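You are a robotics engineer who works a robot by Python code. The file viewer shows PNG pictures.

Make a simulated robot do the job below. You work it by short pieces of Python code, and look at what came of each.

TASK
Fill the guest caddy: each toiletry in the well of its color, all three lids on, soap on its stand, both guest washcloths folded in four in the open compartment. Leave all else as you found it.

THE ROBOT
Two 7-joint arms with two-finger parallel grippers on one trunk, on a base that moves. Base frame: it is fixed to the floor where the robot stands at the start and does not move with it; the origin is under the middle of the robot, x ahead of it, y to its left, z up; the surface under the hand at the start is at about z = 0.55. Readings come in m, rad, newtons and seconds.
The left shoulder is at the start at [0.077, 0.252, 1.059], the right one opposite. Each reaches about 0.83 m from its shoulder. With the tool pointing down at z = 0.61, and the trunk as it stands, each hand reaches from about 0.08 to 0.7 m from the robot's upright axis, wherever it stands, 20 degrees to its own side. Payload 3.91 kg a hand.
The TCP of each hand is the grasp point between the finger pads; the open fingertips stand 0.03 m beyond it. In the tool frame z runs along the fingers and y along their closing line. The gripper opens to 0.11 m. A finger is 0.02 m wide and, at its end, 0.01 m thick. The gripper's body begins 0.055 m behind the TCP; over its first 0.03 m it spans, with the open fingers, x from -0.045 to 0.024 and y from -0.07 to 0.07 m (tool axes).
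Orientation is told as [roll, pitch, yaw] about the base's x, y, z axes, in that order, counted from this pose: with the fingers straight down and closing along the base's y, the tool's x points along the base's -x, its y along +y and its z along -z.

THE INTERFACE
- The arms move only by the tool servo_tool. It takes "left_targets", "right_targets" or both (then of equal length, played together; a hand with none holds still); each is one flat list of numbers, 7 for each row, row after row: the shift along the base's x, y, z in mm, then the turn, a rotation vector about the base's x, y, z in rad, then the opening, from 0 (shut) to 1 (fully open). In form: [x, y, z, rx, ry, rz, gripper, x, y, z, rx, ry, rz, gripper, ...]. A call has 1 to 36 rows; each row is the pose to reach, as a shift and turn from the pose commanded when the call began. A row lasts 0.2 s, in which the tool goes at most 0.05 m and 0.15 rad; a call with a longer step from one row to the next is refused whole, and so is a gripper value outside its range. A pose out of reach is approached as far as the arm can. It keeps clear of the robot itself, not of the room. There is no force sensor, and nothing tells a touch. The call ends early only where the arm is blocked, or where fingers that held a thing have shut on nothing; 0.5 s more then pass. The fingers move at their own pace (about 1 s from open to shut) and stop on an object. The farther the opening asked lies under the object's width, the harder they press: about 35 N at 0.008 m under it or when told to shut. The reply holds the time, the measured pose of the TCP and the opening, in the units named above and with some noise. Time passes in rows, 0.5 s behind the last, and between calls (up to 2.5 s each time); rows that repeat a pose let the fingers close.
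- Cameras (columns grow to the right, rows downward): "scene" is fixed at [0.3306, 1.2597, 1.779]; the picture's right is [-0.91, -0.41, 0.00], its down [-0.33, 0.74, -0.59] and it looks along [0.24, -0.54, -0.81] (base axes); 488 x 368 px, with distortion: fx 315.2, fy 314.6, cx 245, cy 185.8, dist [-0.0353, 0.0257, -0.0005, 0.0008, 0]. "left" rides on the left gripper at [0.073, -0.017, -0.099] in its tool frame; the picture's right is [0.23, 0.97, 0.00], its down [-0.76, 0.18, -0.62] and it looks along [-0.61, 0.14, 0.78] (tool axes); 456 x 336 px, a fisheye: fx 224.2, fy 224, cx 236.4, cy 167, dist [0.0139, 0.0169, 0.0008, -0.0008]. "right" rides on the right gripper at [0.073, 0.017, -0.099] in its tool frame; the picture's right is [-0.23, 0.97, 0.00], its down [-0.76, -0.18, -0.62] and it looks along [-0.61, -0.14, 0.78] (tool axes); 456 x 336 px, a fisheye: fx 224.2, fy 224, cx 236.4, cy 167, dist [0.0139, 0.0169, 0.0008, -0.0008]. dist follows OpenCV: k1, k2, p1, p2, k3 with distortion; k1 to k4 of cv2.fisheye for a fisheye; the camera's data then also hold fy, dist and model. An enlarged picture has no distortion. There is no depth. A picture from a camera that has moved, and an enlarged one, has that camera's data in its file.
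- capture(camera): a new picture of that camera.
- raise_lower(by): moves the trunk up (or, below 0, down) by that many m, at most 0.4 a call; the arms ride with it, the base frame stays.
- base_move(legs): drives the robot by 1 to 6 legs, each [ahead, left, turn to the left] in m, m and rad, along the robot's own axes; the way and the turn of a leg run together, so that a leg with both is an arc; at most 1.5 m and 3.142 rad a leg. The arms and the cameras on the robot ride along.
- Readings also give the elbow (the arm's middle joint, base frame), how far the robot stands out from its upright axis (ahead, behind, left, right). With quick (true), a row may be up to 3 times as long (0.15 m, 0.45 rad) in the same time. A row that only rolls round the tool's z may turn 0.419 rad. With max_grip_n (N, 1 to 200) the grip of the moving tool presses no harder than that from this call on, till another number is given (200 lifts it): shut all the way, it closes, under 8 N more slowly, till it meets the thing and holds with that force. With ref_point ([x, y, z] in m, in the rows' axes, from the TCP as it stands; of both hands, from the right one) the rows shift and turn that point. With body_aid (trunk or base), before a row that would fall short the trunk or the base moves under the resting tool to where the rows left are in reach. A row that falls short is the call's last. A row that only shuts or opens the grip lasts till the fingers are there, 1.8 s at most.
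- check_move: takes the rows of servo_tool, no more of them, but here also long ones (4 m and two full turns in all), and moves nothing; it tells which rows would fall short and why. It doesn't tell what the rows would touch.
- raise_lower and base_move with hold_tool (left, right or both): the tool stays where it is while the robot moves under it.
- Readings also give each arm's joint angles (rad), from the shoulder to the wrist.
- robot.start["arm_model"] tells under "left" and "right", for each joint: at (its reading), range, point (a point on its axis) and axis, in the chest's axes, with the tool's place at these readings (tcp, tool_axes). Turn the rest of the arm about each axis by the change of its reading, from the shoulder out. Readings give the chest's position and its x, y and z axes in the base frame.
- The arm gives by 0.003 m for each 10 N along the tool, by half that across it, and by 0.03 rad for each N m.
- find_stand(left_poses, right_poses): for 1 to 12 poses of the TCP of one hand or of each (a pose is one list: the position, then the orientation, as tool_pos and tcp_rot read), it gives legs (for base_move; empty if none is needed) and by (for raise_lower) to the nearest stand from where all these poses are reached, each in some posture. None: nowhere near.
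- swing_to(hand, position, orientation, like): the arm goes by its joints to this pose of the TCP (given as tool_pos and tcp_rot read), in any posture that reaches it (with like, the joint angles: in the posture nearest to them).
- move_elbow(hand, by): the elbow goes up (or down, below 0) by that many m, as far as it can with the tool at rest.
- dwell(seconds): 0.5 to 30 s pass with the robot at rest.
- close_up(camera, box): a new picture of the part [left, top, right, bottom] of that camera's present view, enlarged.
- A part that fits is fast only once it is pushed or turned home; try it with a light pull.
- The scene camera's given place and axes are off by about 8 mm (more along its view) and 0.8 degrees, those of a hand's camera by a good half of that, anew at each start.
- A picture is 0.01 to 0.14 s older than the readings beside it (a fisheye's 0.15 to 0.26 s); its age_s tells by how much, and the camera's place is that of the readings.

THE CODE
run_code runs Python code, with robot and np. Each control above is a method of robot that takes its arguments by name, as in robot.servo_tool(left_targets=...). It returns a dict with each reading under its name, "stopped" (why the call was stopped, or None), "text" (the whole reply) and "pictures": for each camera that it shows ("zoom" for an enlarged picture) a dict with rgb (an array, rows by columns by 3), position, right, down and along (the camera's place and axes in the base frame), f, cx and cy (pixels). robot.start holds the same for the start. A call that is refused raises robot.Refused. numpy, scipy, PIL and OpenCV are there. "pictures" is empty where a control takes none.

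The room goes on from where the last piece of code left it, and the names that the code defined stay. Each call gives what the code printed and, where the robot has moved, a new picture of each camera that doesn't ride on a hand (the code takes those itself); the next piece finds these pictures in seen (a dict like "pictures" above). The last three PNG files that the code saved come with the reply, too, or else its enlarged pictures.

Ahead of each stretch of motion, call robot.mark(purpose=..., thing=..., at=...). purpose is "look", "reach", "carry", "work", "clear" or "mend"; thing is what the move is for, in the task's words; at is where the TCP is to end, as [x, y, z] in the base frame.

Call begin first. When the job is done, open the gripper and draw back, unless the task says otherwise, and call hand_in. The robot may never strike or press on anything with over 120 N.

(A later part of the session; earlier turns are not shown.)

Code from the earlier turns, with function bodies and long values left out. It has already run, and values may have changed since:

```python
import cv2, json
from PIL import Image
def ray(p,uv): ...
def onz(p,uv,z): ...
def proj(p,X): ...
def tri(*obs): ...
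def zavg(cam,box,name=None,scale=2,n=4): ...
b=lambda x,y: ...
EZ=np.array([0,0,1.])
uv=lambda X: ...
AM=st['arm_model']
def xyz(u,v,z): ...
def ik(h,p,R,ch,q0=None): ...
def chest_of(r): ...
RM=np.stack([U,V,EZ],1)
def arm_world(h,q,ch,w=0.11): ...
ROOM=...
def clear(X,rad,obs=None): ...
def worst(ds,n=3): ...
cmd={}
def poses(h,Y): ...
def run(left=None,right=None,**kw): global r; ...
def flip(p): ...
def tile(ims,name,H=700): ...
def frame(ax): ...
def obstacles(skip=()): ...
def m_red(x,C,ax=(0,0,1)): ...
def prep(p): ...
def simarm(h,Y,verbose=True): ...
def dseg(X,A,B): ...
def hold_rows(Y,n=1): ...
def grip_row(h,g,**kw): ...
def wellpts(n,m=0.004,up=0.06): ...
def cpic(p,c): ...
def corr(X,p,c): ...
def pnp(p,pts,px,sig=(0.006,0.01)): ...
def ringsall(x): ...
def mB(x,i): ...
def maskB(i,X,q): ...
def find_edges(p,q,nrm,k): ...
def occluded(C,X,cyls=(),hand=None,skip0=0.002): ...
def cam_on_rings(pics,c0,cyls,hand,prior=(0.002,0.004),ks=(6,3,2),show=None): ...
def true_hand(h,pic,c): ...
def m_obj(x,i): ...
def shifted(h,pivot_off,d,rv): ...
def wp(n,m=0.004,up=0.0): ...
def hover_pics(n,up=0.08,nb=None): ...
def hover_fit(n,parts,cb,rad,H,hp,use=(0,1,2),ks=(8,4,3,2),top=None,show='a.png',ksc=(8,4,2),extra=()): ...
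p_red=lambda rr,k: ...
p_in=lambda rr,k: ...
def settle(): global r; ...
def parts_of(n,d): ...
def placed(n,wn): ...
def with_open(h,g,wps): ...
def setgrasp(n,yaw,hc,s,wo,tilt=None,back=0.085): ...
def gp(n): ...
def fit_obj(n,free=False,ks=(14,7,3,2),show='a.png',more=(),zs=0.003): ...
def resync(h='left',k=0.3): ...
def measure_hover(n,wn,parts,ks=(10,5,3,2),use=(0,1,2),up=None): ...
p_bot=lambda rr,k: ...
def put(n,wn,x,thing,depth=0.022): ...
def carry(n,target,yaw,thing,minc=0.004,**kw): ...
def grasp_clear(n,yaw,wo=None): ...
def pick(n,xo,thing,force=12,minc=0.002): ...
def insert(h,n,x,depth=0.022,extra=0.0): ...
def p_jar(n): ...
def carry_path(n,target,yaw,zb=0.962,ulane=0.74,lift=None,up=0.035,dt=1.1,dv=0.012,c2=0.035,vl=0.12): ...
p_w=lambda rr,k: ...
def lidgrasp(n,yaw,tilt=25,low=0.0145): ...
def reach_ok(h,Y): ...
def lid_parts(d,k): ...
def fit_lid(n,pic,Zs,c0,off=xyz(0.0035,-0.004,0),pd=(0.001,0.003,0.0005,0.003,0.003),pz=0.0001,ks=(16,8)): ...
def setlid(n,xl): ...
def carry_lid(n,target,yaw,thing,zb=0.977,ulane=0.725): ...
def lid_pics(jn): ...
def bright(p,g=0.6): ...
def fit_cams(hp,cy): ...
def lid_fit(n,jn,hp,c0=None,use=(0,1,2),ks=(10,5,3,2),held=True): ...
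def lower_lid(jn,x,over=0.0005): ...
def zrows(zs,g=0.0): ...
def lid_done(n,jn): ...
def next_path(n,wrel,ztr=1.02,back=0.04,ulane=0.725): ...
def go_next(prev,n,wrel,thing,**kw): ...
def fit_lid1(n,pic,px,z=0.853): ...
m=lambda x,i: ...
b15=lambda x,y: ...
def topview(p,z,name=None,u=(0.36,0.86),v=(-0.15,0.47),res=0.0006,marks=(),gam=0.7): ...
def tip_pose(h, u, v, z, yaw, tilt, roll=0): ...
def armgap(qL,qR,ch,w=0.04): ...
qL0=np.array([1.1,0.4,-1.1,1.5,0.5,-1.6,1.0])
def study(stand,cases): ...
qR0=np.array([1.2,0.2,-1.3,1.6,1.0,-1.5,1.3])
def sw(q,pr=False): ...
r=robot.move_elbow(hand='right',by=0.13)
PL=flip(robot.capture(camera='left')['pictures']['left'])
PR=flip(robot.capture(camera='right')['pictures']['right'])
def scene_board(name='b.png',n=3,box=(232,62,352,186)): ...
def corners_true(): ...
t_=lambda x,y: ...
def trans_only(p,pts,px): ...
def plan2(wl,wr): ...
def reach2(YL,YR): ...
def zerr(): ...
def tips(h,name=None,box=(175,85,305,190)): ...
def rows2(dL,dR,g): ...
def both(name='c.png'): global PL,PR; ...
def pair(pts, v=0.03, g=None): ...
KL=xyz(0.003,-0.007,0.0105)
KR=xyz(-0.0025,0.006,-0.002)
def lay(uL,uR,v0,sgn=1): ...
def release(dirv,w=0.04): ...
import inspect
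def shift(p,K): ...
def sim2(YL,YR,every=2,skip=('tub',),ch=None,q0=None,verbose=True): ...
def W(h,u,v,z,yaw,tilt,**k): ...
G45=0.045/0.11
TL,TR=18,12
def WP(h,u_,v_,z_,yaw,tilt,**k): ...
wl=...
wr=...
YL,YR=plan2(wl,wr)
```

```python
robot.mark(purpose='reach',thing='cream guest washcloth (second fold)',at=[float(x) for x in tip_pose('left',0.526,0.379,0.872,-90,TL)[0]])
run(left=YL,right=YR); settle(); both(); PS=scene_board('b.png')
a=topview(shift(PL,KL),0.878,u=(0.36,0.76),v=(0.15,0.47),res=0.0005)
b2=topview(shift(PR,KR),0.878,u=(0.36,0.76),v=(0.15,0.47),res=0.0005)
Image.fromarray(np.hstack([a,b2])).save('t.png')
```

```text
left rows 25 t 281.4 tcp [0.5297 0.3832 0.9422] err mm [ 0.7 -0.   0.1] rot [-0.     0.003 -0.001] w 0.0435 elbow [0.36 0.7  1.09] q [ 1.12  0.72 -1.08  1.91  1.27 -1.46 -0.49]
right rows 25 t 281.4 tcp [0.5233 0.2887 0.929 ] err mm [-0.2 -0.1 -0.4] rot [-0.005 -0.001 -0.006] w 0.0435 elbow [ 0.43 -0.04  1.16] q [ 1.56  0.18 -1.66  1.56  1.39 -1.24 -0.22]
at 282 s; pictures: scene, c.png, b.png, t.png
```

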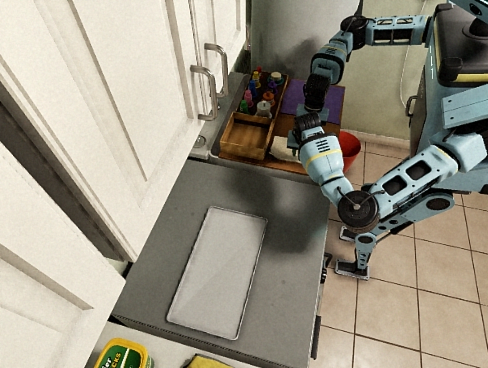

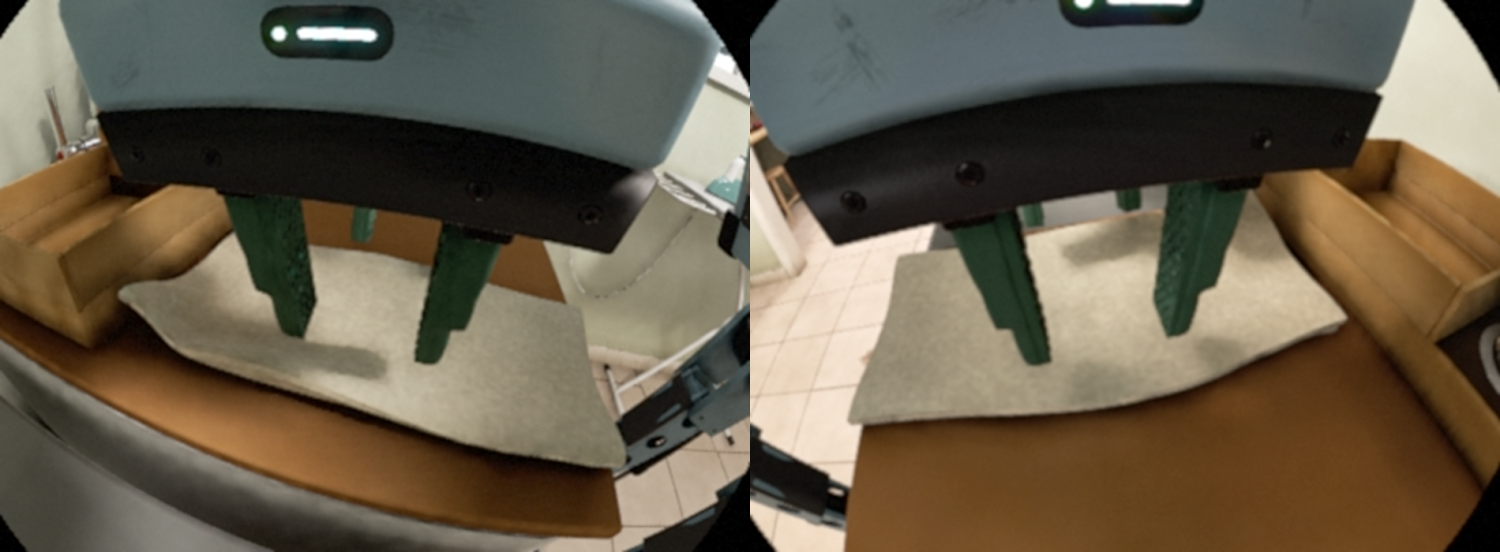

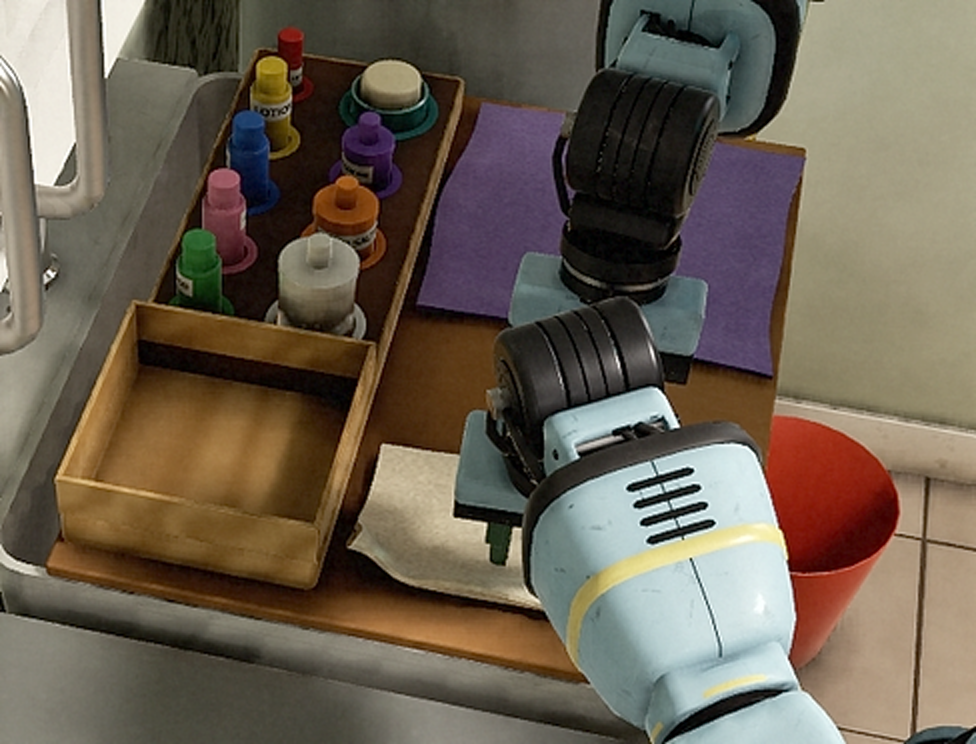

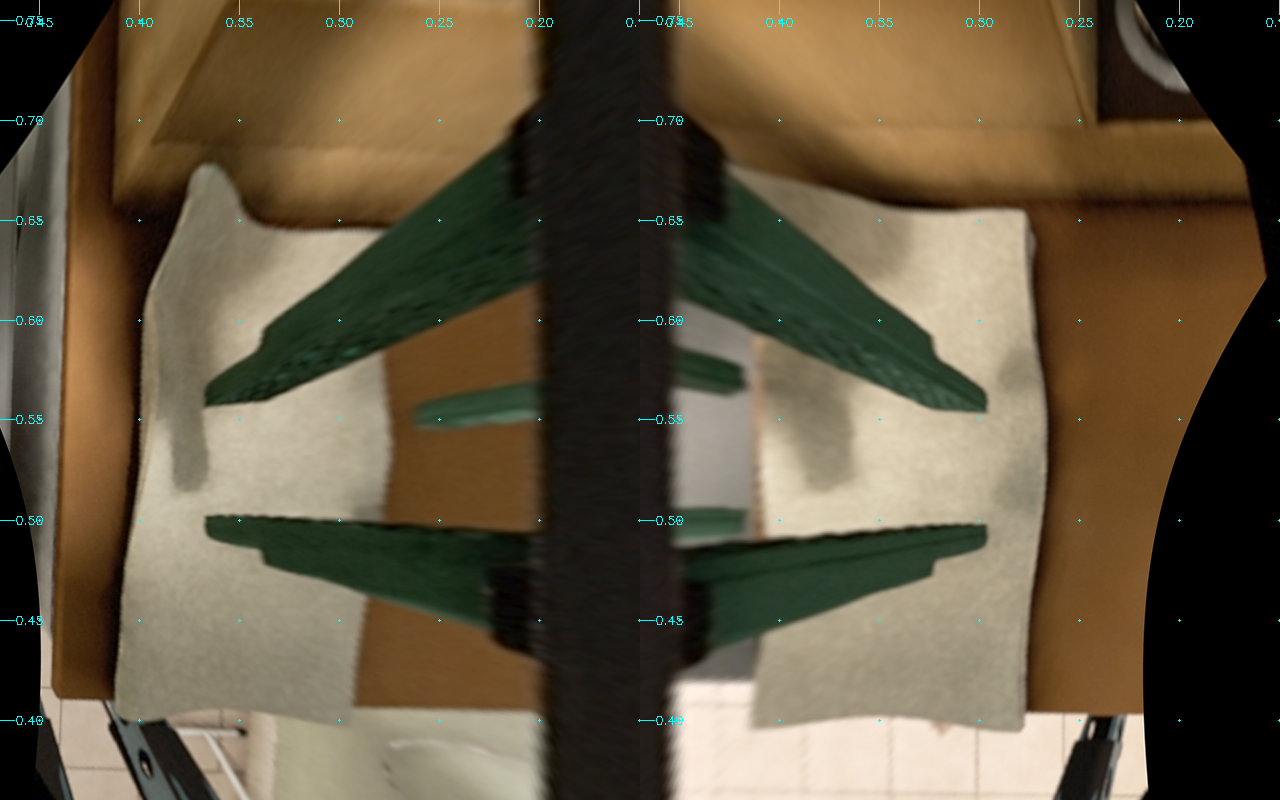

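```python
Image.fromarray(cv2.resize(bright(PL,0.75),None,fx=3,fy=3,interpolation=cv2.INTER_CUBIC)).save('l.png')
Image.fromarray(cv2.resize(bright(PR,0.75),None,fx=3,fy=3,interpolation=cv2.INTER_CUBIC)).save('r.png')
```

```text
at 282 s; pictures: l.png, r.png
```

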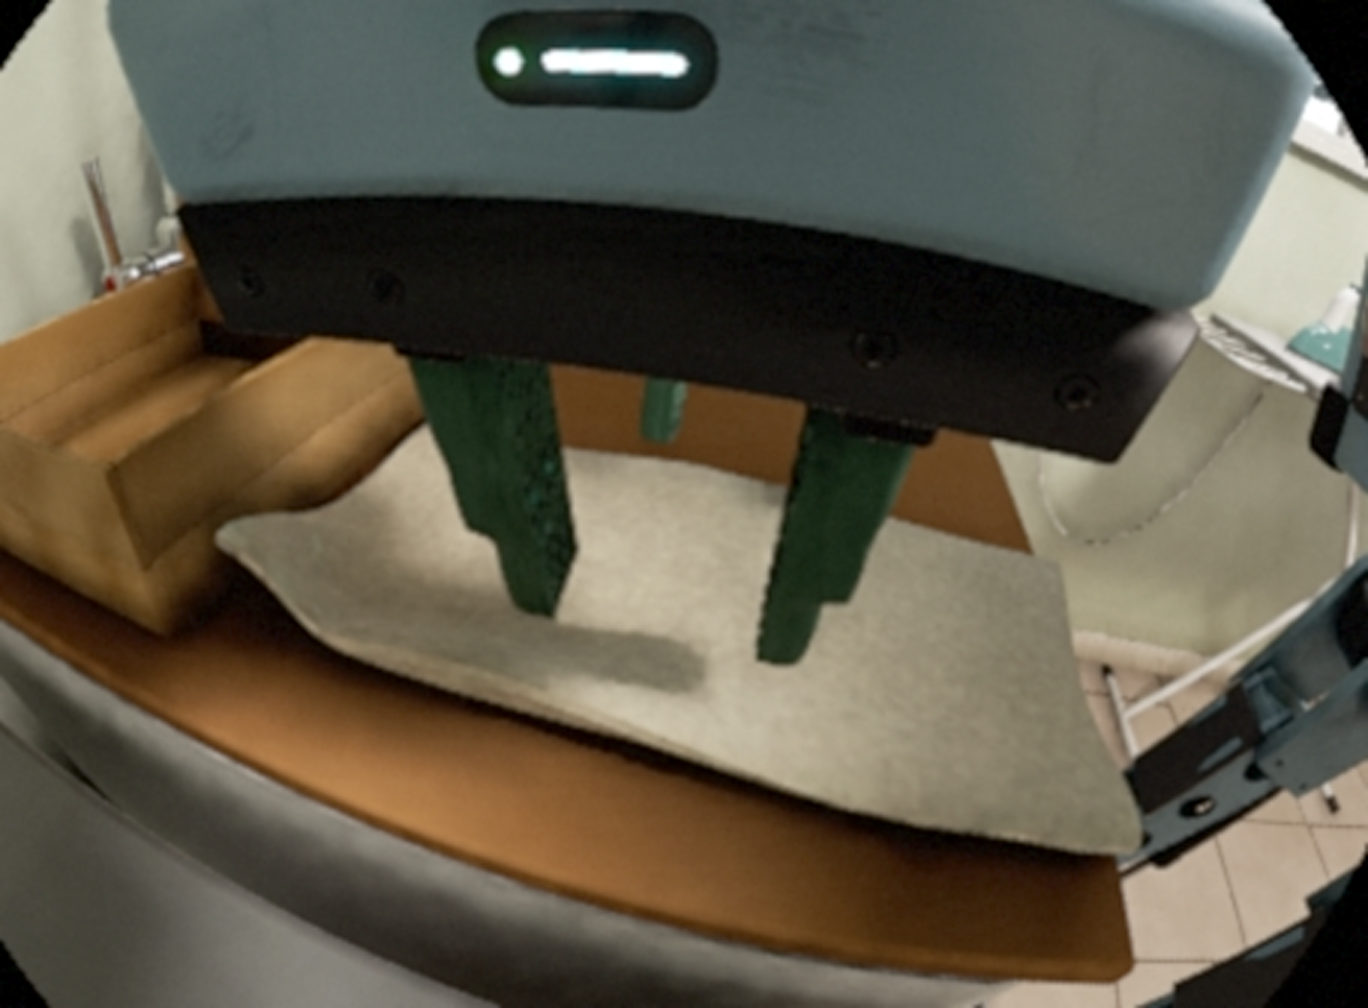

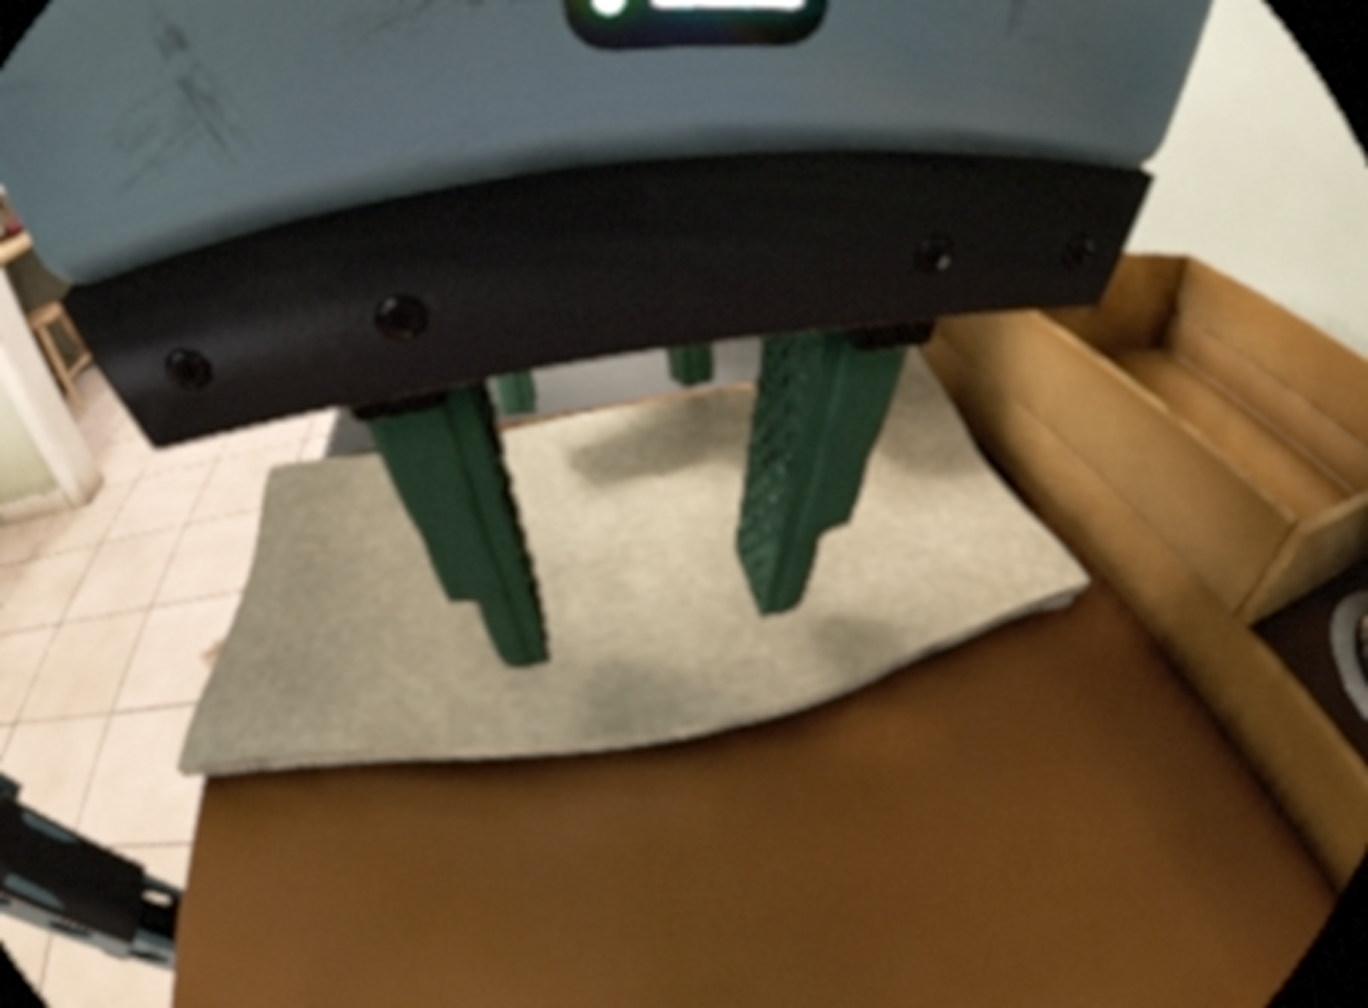

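```python
c3=lambda x,y:((x+0.5)/3-0.5,(y+0.5)/3-0.5)
cl,e=trans_only(PL,[xyz(0.393,0.437,0.870),xyz(0.665,0.409,0.870),xyz(0.665,0.409,0.928),xyz(0.665,0.238,0.928)],[c3(1135,980),c3(165,638),c3(110,462),c3(315,338)]); print('L',(-cl[:3]@RM).round(4),cl[3:].round(4),e)
cr,e=trans_only(PR,[xyz(0.665,0.238,0.928),xyz(0.665,0.409,0.928),xyz(0.833,0.409,0.928),xyz(0.665,0.238,0.897)],[c3(1295,512),c3(1040,310),c3(1190,257),c3(1240,620)]); print('R',(-cr[:3]@RM).round(4),cr[3:].round(4),e)
print('old',KL@RM,KR@RM)
A,B=cpic(PL,cl),cpic(PR,cr)
for nm,pl,pr in (('NL',(1142,852),(272,466)),('NR',(1058,560),(182,768))):
    X,e=tri((A,c3(*pl)),(B,c3(*pr))); print(nm,uv(X),e)
print('R on z',[uv(onz(B,c3(*p),0.877)).round(3) for p in ((182,768),(1088,580),(272,466),(700,735),(620,410))])
print('L on z',[uv(onz(A,c3(*p),0.877)).round(3) for p in ((1142,852),(1058,560),(420,428),(640,735),(690,462))])
print('board near edge',uv(onz(B,c3(205,780),0.87)),uv(onz(A,c3(1030,550),0.87)))
X,e=tri((A,c3(218,538)),(PS,b(347,545))); print('FL',uv(X),e)
X,e=tri((B,c3(1088,580)),(PS,b(382,446))); print('FR',uv(X),e)
```

```text
L [ 0.0194 -0.0103  0.007 ] [-0.0202 -0.0221 -0.0082] [ -6.5  -5.3  -5.5   3.4 -10.9   8.8  25.9 -12.7]
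R [ 0.0666  0.0233 -0.0378] [-0.0106  0.0087 -0.0038] [ 0.1  5.4 -9.2 -3.2  5.1 11.2  4.4 -9.4]
old [ 0.003  -0.007   0.0105] [-0.0025  0.006  -0.002 ]
NL [0.3484 0.4037 0.8875] [0.0331, 0.0331]
NR [0.341  0.2672 0.8856] [0.0301, 0.0301]
R on z [array([0.294, 0.287, 0.877]), array([0.621, 0.281, 0.877]), array([0.297, 0.457, 0.877]), array([0.464, 0.268, 0.877]), array([0.475, 0.443, 0.877])]
L on z [array([0.383, 0.41 , 0.877]), array([0.374, 0.284, 0.877]), array([0.642, 0.261, 0.877]), array([0.511, 0.393, 0.877]), array([0.523, 0.256, 0.877])]
board near edge [0.2998 0.2856 0.87  ] [0.3795 0.2688 0.87  ]
FL [0.6502 0.3808 0.8915] [0.0043, 0.0043]
FR [0.6402 0.2836 0.8709] [0.0101, 0.0101]
at 282 s; pictures: none, as the robot has not moved
```

```python
def boxedges(u0,u1,v0,v1,z):
    c=[(u0,v0),(u1,v0),(u1,v1),(u0,v1),(u0,v0)]
    return [np.linspace(xyz(*c[i],z),xyz(*c[i+1],z),30) for i in range(4)]
def overlay(p,name,k=3,extra=()):
    im=cv2.resize(bright(p,0.75),None,fx=k,fy=k,interpolation=cv2.INTER_CUBIC).copy()
    E=[(e,(255,0,0)) for e in boxedges(0.665,0.833,0.238,0.409,0.928)]+[(e,(0,255,0)) for e in boxedges(0.393,0.835,-0.122,0.437,0.870)]+[(e,(0,255,255)) for e in boxedges(0.665,0.833,-0.135,0.409,0.870)]+[(e,(255,255,0)) for e in boxedges(0.665,0.833,-0.135,0.238,0.897)]+[(e,(255,0,255)) for e in extra]
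    for e,col in E:
        ok=((e-p['position'])@np.array(p['along']))>0.01
        q=(proj(p,e)+0.5)*k-0.5
        for a_,o_ in zip(q,ok):
            if o_ and abs(a_).max()<5000: cv2.circle(im,(int(a_[0]),int(a_[1])),2,col,-1)
    if name: Image.fromarray(im).save(name)
    return im
overlay(shift(PL,KL),'l.png'); overlay(shift(PR,KR),'r.png'); overlay(PS,'b.png',2);
```

```text
at 282 s; pictures: l.png, r.png, b.png
```

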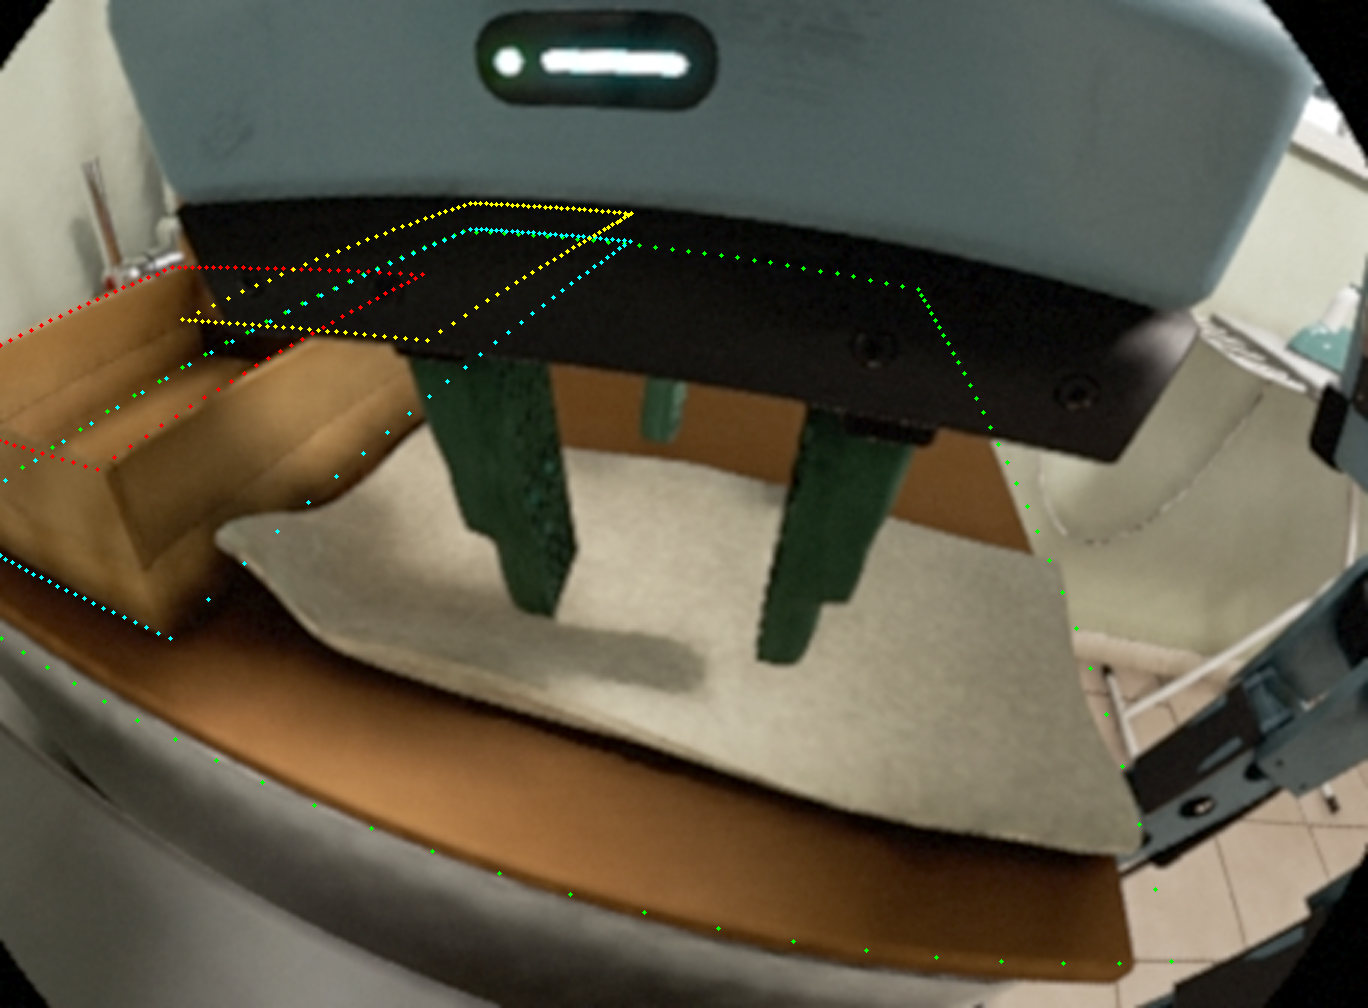

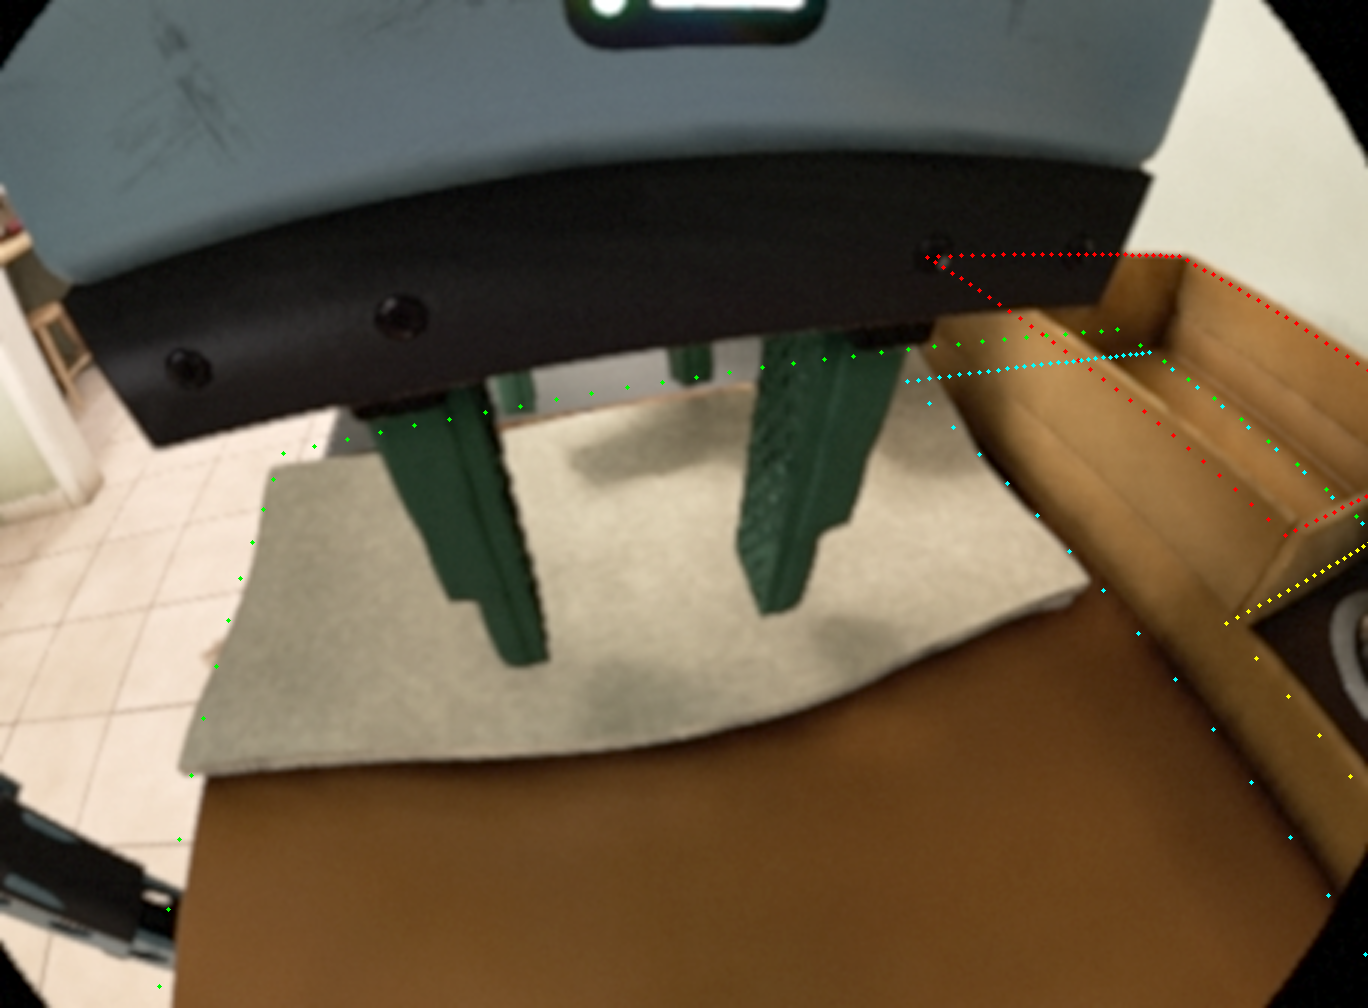

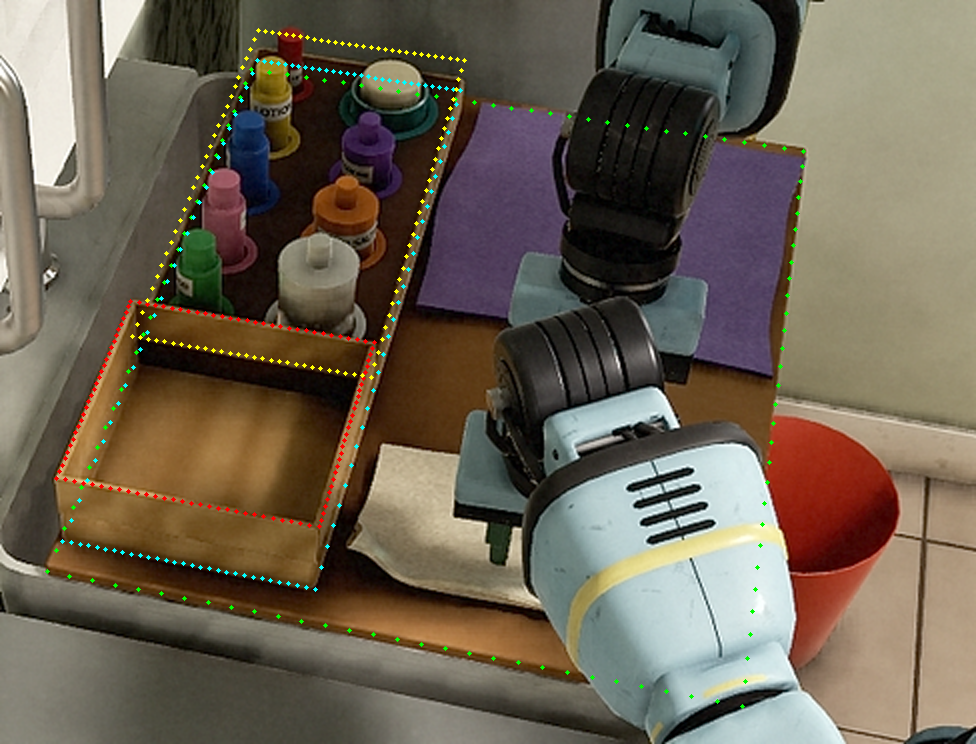

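```python
YL,YR=pair([((0.526,0.377,0.880),(0.526,0.291,0.880),dict(v=0.012,c=0.002)),((0.526,0.377,0.8715),(0.526,0.291,0.8715),dict(v=0.005))])
run(left=YL,right=YR); print(zerr()); both()
```

```text
left rows 4 t 283.0 tcp [0.5297 0.3788 0.9167] err mm [ 0.7 -0.5  3.1] rot [-0.003 -0.003 -0.001] w 0.0435 elbow [0.36 0.69 1.08] q [ 1.08  0.71 -1.1   1.87  1.22 -1.41 -0.51]
right rows 4 t 283.0 tcp [0.5234 0.2907 0.9048] err mm [-0.1 -0.1  3.9] rot [-0.005 -0.004 -0.006] w 0.0432 elbow [ 0.43 -0.03  1.15] q [ 1.52  0.16 -1.68  1.51  1.36 -1.21 -0.24]
{'left': 3.1, 'right': 3.9}
at 283 s; pictures: scene, c.png
```

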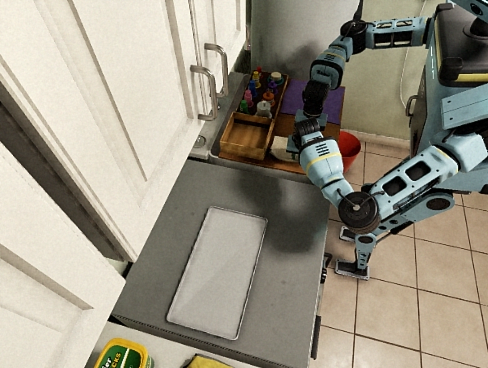

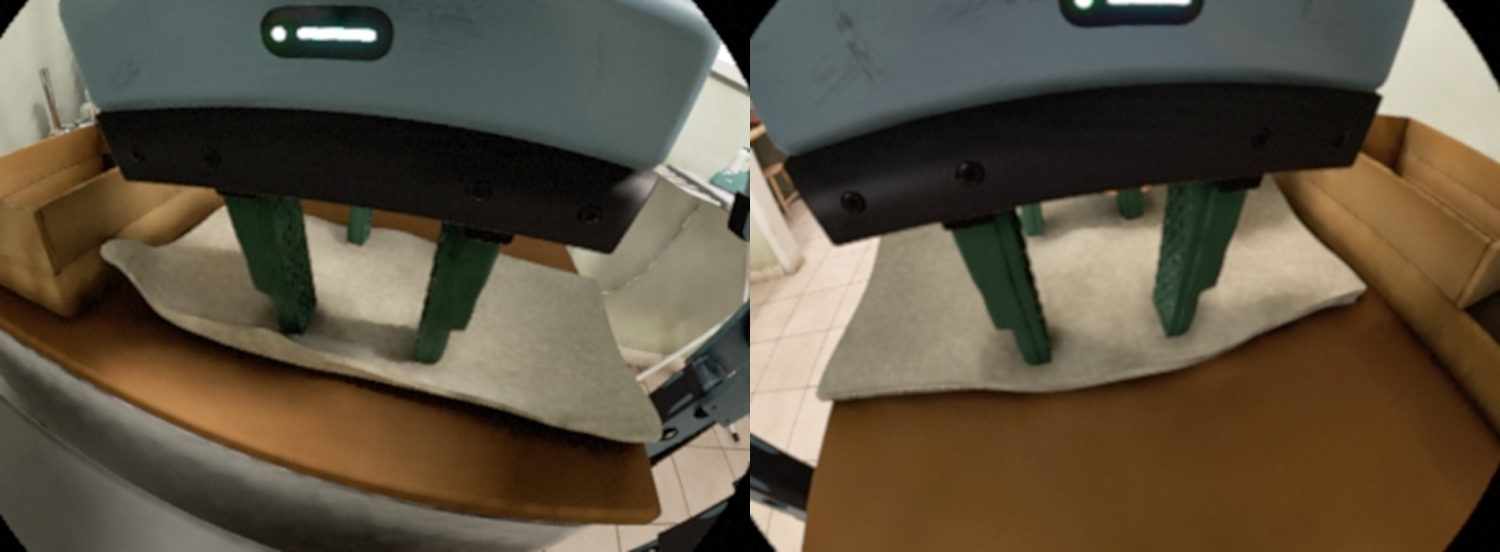

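```python
robot.mark(purpose='work',thing='cream guest washcloth (pinch the middle line for the second fold)',at=[float(x) for x in cmd['left'][0]])
z3=np.zeros(3)
YL,YR=rows2([z3],[z3],[0.0]); run(left=YL,right=YR,max_grip_n=25); print(zerr()); both()
tile([tips('left'),tips('right')],'t.png')
```

```text
left rows 1 t 285.3 tcp [0.5294 0.3788 0.916 ] err mm [ 0.4 -0.4  2.4] rot [-0.002 -0.001  0.003] w 0.0062 elbow [0.36 0.69 1.07] q [ 1.08  0.71 -1.1   1.88  1.22 -1.41 -0.5 ]
right rows 1 t 285.3 tcp [0.5229 0.291  0.9047] err mm [-0.6  0.2  3.8] rot [-0.002  0.002  0.004] w 0.0048 elbow [ 0.43 -0.03  1.15] q [ 1.52  0.16 -1.68  1.52  1.36 -1.21 -0.25]
{'left': 2.4, 'right': 3.8}
at 285 s; pictures: scene, c.png, t.png
```

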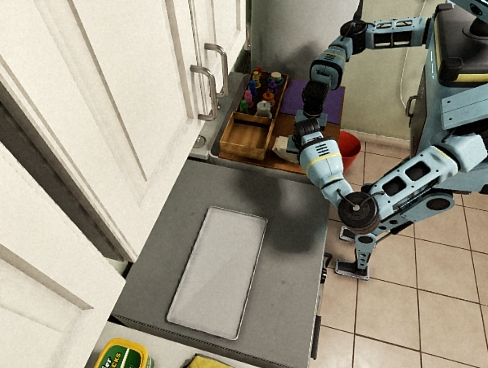

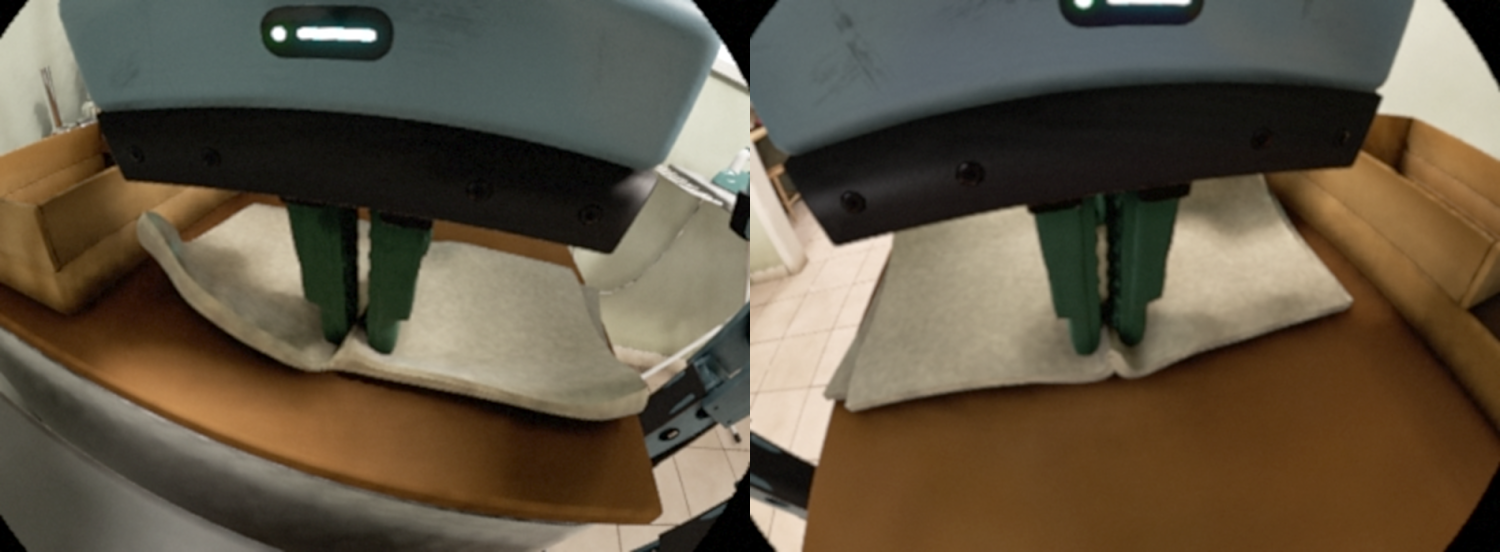

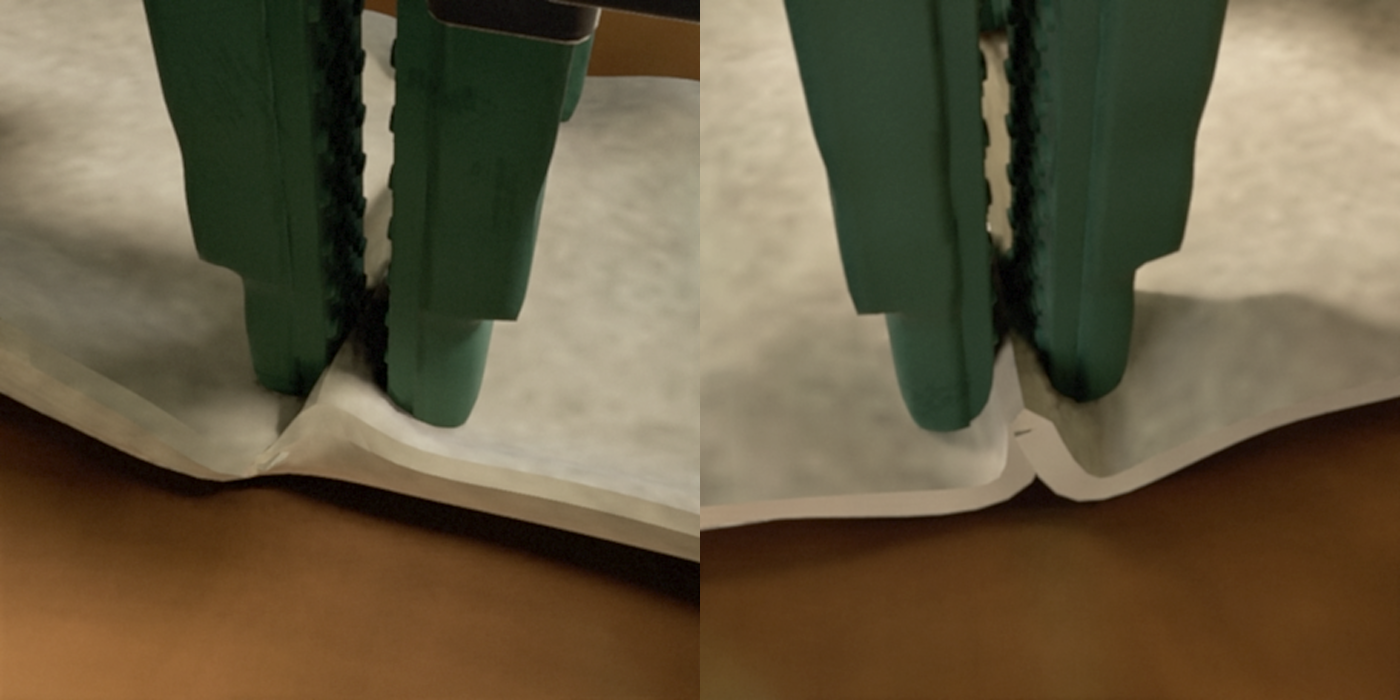

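```python
robot.mark(purpose='carry',thing='cream guest washcloth (lift by its middle line)',at=[float(x) for x in cmd['left'][0]+EZ*0.13])
YL,YR=pair([((0.526,0.377,0.925),(0.526,0.291,0.925),dict(v=0.012))])
run(left=YL,right=YR); both(); PS=scene_board('b.png')
tile([tips('left'),tips('right')],'t.png')
```

```text
left rows 6 t 287.0 tcp [0.5294 0.3792 0.9674] err mm [ 0.4 -0.   0.3] rot [0.    0.    0.004] w 0.0046 elbow [0.37 0.7  1.09] q [ 1.16  0.72 -1.05  1.94  1.3  -1.51 -0.45]
right rows 6 t 287.0 tcp [0.5235 0.291  0.9545] err mm [0.  0.2 0.1] rot [0.    0.002 0.002] w 0.0048 elbow [ 0.43 -0.04  1.18] q [ 1.6   0.18 -1.63  1.58  1.43 -1.27 -0.22]
at 287 s; pictures: scene, c.png, b.png, t.png
```

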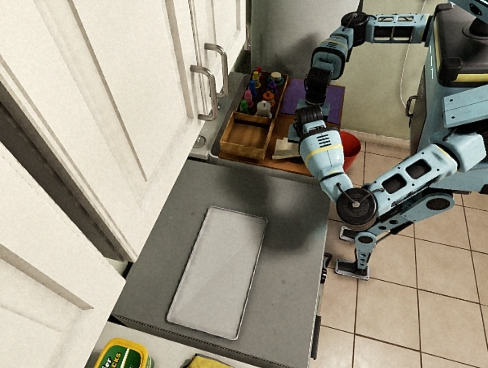

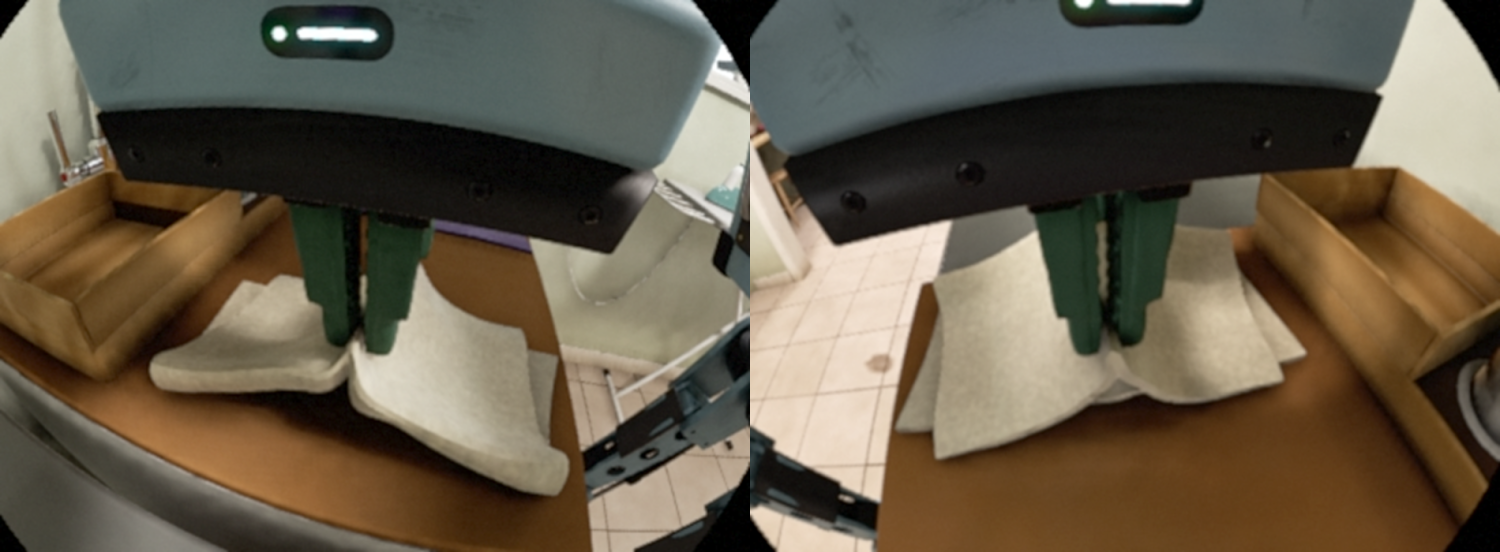

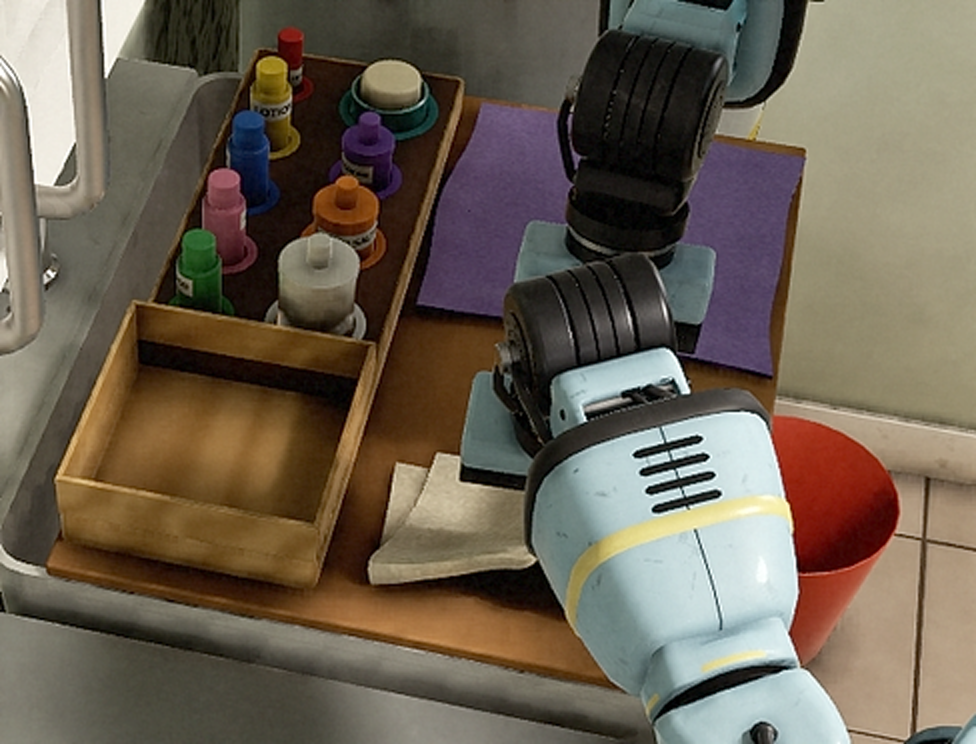

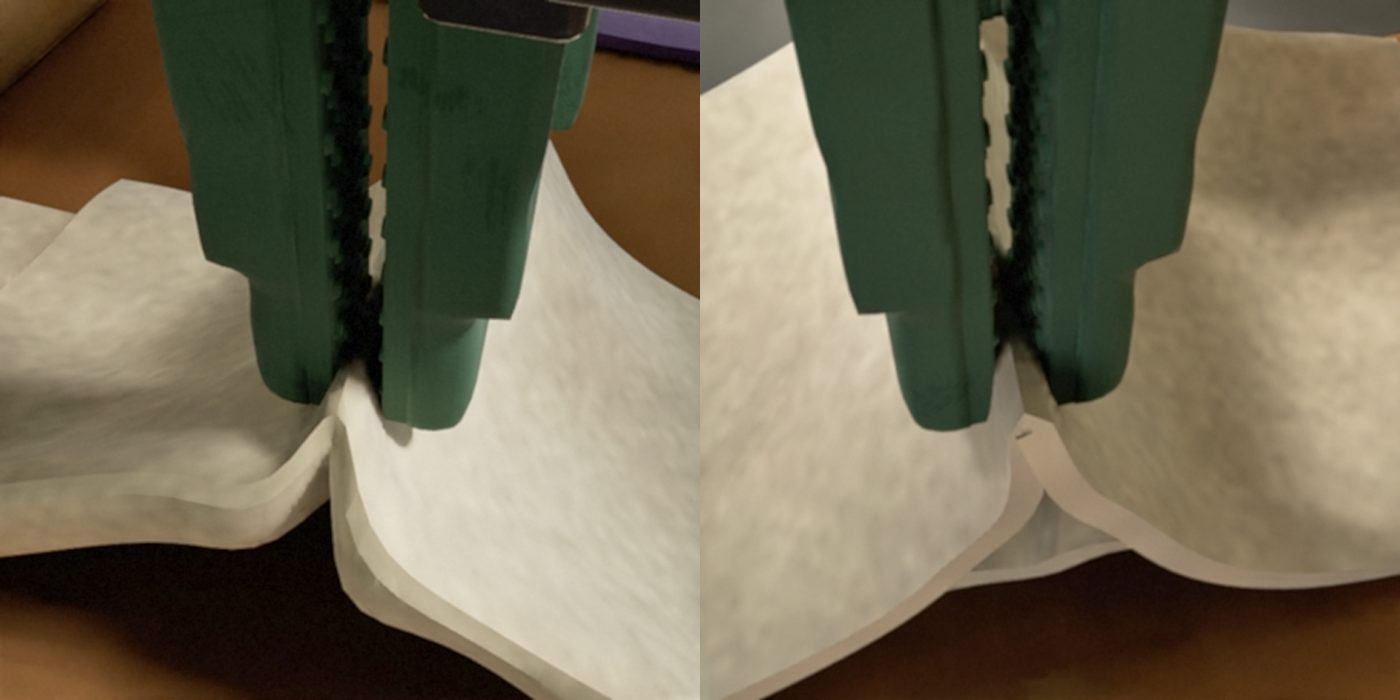

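```python
A,B=shift(PL,KL),shift(PR,KR)
for nm,p in (('low near',(147,431)),('low far',(556,356)),('top near',(186,459)),('top far',(534,380))):
    print(nm,uv(onz(B,t_(*p),0.875)).round(3),uv(onz(B,t_(*p),0.879)).round(3))
for nm,p in (('crease far',(152,385)),('crease near',(560,495))):
    print(nm,uv(onz(A,t_(*p),0.875)).round(3))
o,d=ray(B,t_(385,398)); 
for z in (0.875,0.885,0.895,0.905): print(z,uv(onz(B,t_(385,398),z)).round(3))
pr=flip(zavg('right',[110,110,370,300],n=2)); pl=flip(zavg('left',[100,40,380,240],n=2))
pr=flip(zavg('right',[100,40,380,240],n=2))
Image.fromarray(bright(pr,0.7)).resize((1260,900),Image.BICUBIC).save('r.png'); Image.fromarray(bright(pl,0.7)).resize((1260,900),Image.BICUBIC).save('l.png')
```

```text
low near [0.406 0.291 0.875] [0.409 0.289 0.879]
low far [0.638 0.284 0.875] [0.635 0.281 0.879]
top near [0.431 0.273 0.875] [0.433 0.271 0.879]
top far [0.616 0.274 0.875] [0.613 0.272 0.879]
crease far [0.634 0.4   0.875]
crease near [0.421 0.408 0.875]
0.875 [0.535 0.288 0.875]
0.885 [0.534 0.282 0.885]
0.895 [0.532 0.276 0.895]
0.905 [0.53  0.27  0.905]
at 287 s; pictures: r.png, l.png
```

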